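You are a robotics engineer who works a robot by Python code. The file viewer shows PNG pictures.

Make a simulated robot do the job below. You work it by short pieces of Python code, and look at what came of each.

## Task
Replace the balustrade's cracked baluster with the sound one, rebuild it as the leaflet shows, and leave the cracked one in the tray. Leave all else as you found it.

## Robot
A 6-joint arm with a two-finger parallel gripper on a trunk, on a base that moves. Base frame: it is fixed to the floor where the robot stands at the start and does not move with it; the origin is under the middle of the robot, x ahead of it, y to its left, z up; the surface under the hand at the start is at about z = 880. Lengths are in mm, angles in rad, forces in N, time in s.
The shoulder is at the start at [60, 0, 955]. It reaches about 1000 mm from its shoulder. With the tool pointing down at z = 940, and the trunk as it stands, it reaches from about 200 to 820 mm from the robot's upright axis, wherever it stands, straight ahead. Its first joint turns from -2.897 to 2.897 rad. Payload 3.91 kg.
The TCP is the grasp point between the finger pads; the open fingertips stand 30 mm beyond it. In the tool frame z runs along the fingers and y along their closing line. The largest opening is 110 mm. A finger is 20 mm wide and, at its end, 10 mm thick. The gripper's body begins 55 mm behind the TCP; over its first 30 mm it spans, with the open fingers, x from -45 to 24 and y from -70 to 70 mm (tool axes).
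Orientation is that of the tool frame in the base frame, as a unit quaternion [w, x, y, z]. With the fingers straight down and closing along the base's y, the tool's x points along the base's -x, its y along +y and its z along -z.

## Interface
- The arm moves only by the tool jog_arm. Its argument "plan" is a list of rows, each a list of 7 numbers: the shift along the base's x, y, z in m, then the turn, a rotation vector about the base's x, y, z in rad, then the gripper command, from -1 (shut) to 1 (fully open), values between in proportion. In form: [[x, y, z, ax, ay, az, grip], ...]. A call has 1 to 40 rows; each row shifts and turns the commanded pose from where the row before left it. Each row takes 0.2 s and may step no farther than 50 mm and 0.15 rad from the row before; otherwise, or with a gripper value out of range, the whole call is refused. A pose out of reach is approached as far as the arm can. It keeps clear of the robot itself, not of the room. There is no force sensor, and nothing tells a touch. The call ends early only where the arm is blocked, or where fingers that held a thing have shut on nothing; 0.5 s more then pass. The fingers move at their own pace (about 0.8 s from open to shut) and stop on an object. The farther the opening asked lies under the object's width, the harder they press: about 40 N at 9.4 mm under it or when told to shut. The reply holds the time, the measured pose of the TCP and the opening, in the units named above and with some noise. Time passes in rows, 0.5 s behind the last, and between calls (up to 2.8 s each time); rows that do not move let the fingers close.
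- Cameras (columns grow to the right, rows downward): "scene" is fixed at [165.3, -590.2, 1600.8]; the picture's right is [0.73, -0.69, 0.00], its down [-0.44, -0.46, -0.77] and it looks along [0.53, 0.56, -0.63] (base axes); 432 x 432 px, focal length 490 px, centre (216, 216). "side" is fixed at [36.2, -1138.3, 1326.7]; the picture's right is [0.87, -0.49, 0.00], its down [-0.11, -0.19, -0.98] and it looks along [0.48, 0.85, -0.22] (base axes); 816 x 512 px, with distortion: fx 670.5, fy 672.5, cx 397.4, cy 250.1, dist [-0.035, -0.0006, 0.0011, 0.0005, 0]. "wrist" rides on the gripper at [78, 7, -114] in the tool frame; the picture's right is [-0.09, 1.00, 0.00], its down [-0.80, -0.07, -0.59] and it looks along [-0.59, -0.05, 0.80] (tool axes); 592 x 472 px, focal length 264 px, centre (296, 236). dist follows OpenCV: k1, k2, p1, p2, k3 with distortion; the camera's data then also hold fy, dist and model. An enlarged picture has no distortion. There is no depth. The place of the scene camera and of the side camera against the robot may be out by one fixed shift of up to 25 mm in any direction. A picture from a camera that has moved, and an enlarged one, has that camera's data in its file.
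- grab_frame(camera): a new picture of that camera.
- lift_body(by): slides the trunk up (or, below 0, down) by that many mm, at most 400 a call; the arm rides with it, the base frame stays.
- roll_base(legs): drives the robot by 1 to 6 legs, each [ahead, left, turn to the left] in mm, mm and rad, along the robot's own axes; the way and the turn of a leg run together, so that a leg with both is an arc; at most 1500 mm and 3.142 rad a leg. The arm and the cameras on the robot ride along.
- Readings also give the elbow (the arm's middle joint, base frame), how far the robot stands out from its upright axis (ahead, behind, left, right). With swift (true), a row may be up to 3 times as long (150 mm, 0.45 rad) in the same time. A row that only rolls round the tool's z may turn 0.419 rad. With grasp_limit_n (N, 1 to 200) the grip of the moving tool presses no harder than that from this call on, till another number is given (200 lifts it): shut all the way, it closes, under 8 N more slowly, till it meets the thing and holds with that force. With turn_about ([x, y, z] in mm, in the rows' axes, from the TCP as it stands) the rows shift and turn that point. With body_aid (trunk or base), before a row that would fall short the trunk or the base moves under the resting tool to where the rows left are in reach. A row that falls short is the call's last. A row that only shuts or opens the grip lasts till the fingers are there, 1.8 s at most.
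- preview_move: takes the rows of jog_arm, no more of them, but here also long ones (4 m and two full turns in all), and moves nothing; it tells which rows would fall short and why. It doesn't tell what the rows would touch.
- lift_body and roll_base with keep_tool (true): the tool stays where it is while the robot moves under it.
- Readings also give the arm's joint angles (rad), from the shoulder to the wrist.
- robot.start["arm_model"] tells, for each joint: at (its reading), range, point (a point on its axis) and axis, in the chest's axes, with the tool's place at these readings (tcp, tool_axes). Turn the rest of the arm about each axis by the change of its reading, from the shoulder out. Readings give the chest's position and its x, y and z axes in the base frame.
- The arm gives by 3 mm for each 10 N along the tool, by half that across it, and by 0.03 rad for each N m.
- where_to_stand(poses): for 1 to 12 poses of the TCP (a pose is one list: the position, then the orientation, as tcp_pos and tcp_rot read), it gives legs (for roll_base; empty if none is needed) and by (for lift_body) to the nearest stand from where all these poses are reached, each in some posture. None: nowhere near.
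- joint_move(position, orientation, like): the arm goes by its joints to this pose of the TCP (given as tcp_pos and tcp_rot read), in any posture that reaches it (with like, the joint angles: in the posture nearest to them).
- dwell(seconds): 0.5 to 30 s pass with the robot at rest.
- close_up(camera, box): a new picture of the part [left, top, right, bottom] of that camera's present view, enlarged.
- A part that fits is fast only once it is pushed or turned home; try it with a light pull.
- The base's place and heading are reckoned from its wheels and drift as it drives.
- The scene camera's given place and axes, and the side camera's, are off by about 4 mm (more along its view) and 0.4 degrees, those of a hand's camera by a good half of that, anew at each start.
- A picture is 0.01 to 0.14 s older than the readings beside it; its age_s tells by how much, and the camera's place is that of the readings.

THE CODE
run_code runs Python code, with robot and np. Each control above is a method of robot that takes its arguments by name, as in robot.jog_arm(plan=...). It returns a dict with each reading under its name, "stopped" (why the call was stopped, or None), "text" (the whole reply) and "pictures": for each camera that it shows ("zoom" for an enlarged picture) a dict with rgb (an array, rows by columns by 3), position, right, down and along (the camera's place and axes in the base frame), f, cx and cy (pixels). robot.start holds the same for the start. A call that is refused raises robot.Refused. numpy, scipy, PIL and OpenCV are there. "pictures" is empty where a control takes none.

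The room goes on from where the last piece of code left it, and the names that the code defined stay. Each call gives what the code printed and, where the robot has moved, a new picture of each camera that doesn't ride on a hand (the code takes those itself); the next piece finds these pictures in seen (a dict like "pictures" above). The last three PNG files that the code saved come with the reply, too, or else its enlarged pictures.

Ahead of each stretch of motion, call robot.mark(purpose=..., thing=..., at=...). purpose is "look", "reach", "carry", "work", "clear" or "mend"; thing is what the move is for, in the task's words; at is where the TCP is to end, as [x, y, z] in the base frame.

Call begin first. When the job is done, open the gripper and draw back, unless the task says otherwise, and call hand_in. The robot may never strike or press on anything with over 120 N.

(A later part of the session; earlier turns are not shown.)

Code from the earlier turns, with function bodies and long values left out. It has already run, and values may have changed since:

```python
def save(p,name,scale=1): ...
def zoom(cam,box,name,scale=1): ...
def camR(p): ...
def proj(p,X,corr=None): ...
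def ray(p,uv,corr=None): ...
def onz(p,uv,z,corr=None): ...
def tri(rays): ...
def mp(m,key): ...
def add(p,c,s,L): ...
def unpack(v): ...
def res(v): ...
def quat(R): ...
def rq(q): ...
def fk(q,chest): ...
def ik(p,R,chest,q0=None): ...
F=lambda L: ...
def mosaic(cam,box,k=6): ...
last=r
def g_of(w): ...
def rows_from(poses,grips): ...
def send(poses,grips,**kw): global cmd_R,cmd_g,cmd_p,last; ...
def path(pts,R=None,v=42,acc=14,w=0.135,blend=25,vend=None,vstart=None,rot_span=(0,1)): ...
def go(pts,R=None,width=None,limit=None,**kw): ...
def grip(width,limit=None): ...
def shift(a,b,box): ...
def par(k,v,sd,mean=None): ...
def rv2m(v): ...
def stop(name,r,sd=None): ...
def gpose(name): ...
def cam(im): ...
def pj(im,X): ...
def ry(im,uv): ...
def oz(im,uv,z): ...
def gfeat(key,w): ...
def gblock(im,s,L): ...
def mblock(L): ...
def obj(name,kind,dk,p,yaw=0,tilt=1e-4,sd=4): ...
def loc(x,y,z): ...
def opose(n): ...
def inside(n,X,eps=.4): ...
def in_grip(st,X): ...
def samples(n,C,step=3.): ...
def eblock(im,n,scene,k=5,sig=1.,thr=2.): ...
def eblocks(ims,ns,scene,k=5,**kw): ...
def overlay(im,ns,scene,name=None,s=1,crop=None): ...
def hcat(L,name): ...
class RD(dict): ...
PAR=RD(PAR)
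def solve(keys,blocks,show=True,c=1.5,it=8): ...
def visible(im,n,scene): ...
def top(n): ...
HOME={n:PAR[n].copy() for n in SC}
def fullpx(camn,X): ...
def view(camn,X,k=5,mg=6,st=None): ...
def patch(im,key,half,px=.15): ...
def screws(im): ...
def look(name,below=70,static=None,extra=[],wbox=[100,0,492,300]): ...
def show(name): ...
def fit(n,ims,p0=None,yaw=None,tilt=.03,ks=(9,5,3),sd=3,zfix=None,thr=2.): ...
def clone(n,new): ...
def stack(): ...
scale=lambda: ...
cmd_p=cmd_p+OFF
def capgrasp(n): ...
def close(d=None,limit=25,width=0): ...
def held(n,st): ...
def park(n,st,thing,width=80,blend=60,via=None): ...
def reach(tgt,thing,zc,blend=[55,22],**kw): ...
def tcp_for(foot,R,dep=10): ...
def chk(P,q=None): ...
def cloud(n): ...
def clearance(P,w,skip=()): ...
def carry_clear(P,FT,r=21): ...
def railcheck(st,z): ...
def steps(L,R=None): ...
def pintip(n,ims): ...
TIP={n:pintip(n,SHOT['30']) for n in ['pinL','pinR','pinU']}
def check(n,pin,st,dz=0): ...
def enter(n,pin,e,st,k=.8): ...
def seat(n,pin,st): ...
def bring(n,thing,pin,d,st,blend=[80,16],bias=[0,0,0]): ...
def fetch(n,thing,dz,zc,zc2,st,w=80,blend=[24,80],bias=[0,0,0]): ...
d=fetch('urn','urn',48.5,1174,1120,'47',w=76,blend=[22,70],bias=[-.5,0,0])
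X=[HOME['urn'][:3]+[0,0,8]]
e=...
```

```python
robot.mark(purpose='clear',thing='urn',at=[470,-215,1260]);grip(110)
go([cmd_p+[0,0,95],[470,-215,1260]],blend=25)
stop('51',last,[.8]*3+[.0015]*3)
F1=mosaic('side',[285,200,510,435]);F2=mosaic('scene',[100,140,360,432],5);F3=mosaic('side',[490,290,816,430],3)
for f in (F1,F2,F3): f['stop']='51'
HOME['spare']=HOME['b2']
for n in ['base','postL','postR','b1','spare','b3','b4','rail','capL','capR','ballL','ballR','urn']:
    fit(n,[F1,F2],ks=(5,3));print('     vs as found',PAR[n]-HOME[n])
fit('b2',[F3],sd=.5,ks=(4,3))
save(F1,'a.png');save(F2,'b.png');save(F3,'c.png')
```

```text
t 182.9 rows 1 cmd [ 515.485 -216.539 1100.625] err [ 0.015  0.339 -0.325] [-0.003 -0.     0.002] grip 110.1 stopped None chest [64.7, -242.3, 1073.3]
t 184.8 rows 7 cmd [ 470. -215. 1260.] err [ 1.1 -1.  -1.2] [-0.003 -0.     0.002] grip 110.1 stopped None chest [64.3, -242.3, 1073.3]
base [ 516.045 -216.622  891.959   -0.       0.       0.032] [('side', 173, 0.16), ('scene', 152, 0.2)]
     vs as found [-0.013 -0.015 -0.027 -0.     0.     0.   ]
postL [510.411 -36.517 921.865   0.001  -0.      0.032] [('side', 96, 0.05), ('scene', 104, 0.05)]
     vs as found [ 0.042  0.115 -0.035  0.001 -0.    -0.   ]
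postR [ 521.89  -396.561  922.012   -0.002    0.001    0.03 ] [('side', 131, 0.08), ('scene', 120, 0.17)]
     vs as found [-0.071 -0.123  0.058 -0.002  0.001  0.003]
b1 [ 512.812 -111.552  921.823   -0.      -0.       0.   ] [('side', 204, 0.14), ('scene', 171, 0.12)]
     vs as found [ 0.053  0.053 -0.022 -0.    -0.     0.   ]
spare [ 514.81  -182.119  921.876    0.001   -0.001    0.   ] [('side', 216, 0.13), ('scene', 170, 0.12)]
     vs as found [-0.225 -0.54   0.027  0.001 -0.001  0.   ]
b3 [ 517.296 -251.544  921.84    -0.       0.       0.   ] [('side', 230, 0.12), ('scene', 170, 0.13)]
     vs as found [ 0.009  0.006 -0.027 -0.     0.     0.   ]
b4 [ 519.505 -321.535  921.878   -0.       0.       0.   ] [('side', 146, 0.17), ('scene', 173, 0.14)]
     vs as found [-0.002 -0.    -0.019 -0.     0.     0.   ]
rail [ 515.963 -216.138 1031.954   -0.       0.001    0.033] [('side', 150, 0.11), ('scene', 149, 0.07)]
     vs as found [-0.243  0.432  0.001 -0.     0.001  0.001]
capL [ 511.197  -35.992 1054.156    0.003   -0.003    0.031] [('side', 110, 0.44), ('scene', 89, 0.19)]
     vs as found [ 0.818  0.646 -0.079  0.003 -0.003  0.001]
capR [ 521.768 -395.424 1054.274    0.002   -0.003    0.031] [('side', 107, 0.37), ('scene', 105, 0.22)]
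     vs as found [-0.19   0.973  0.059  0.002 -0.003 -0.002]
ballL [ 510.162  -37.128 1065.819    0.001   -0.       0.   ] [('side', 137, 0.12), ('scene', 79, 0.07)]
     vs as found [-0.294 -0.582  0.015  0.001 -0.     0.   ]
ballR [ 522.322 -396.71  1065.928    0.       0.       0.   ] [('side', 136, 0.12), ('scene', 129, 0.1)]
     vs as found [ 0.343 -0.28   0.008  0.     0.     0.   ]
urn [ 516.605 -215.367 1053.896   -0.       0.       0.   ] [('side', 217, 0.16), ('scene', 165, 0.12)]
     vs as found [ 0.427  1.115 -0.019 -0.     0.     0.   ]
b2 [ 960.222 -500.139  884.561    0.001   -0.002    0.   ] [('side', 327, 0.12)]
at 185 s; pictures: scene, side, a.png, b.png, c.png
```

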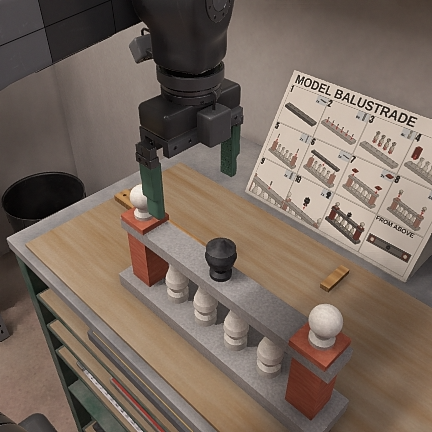

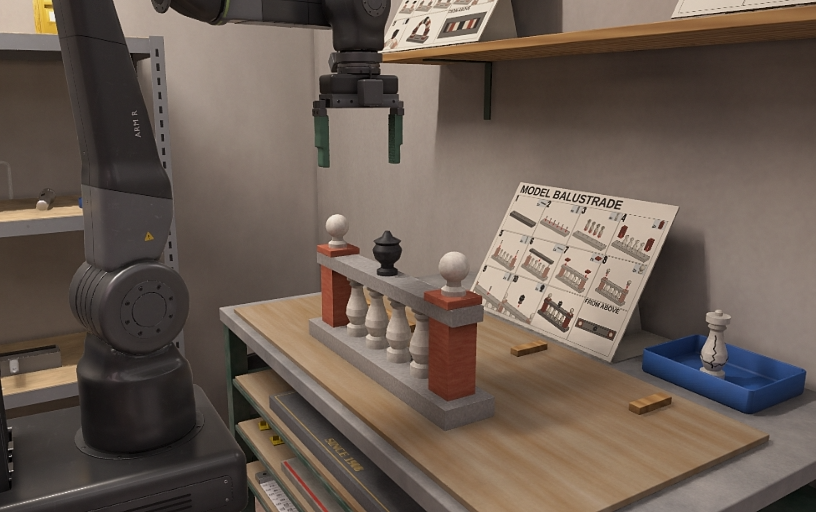

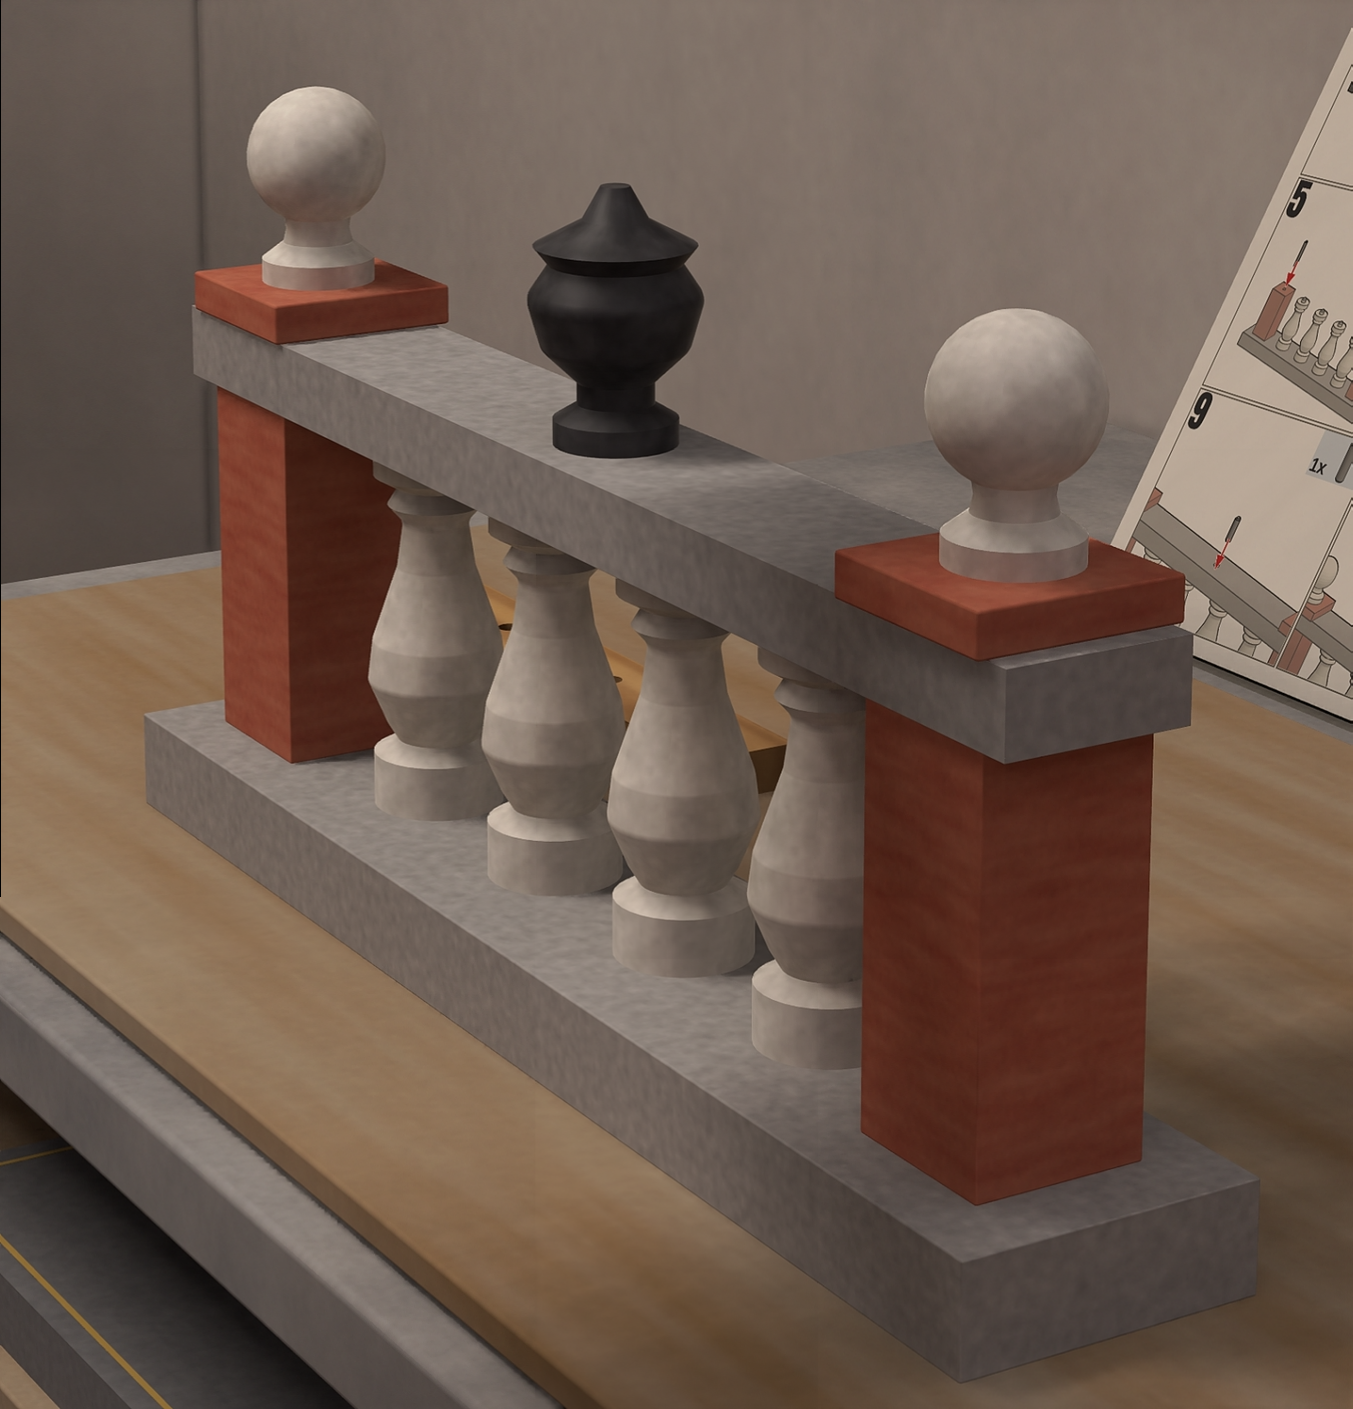

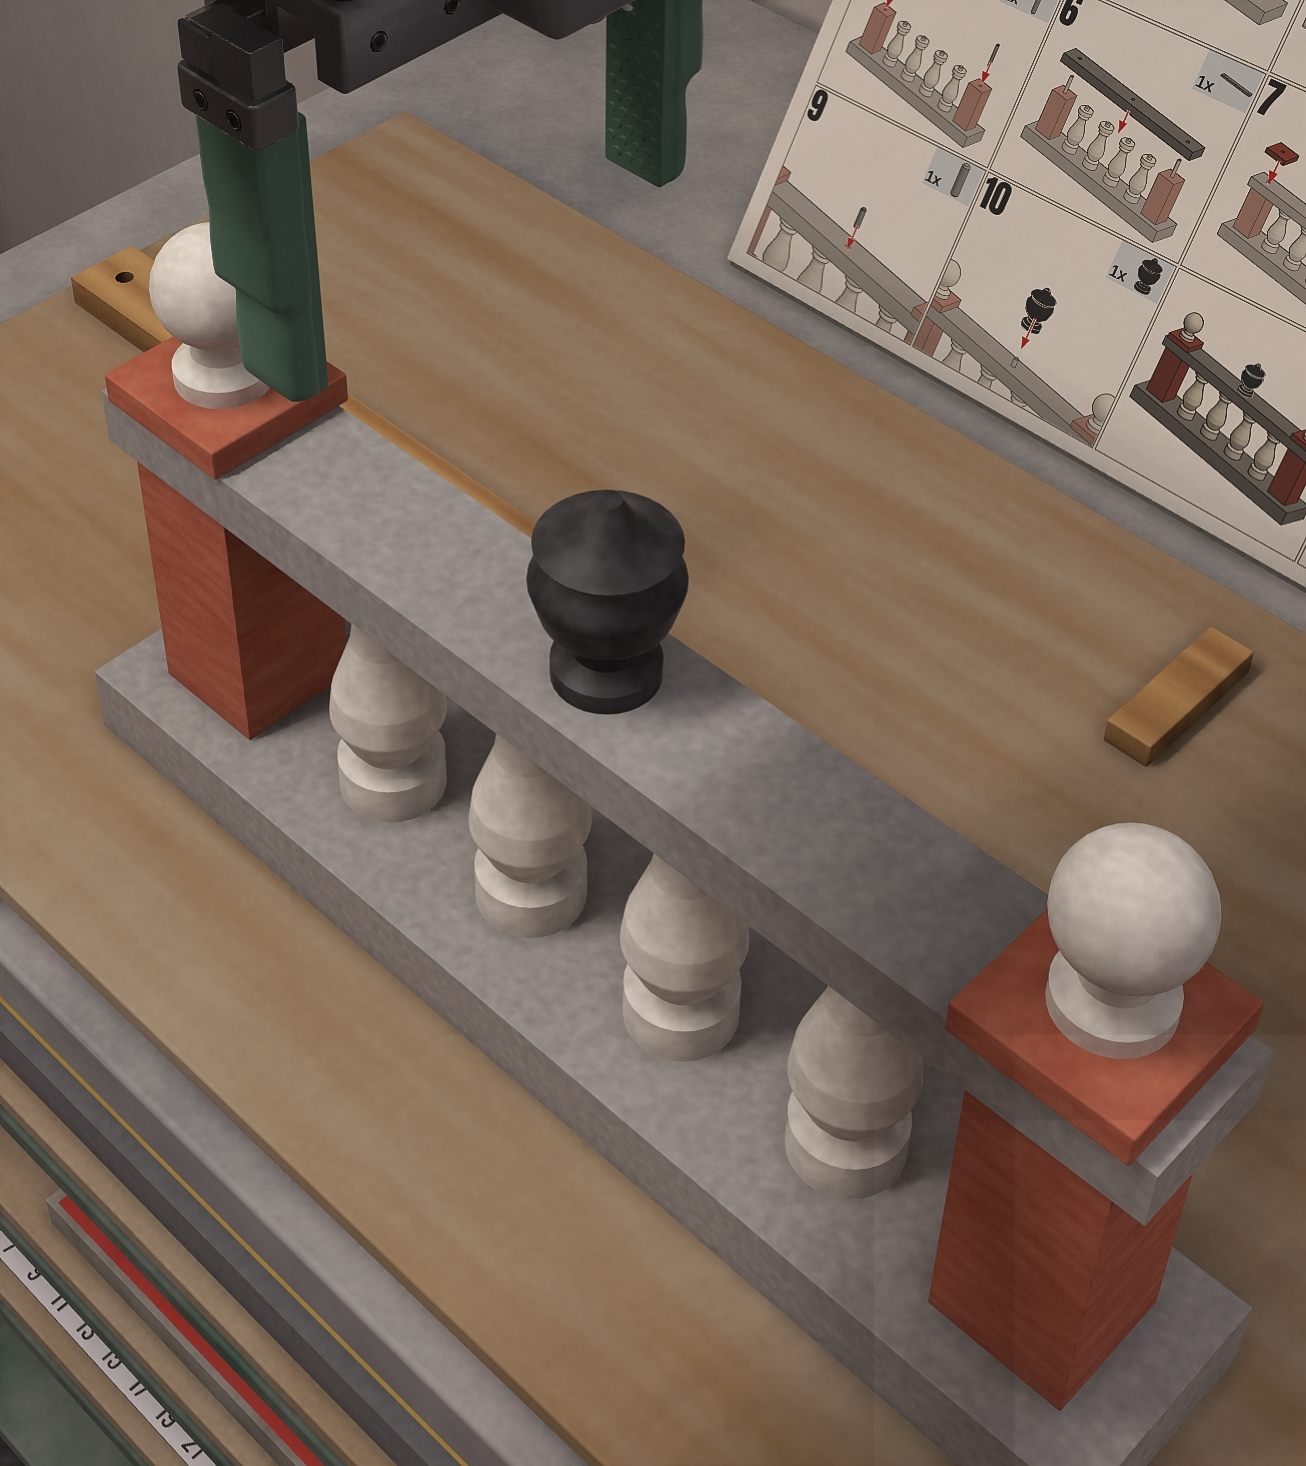

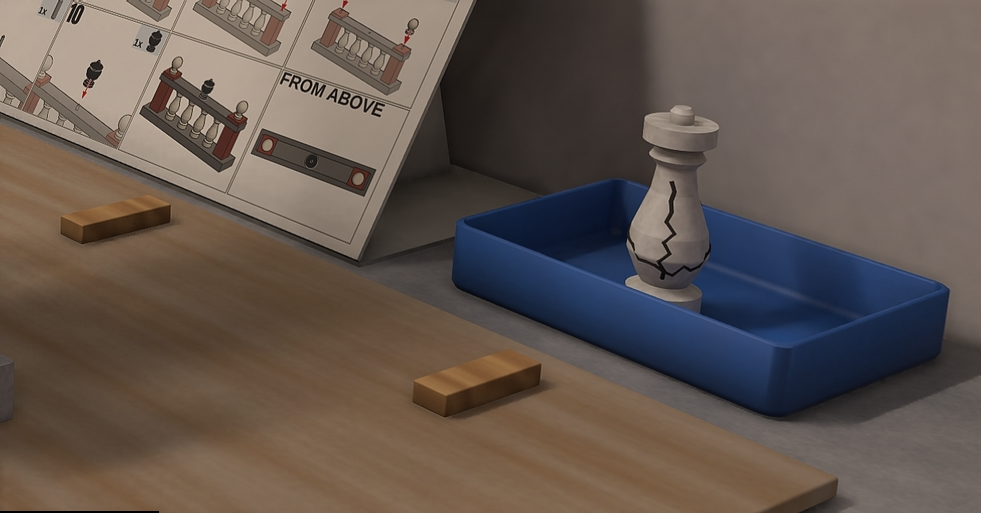

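Request:
hand_in()

```text
Handed in.
```

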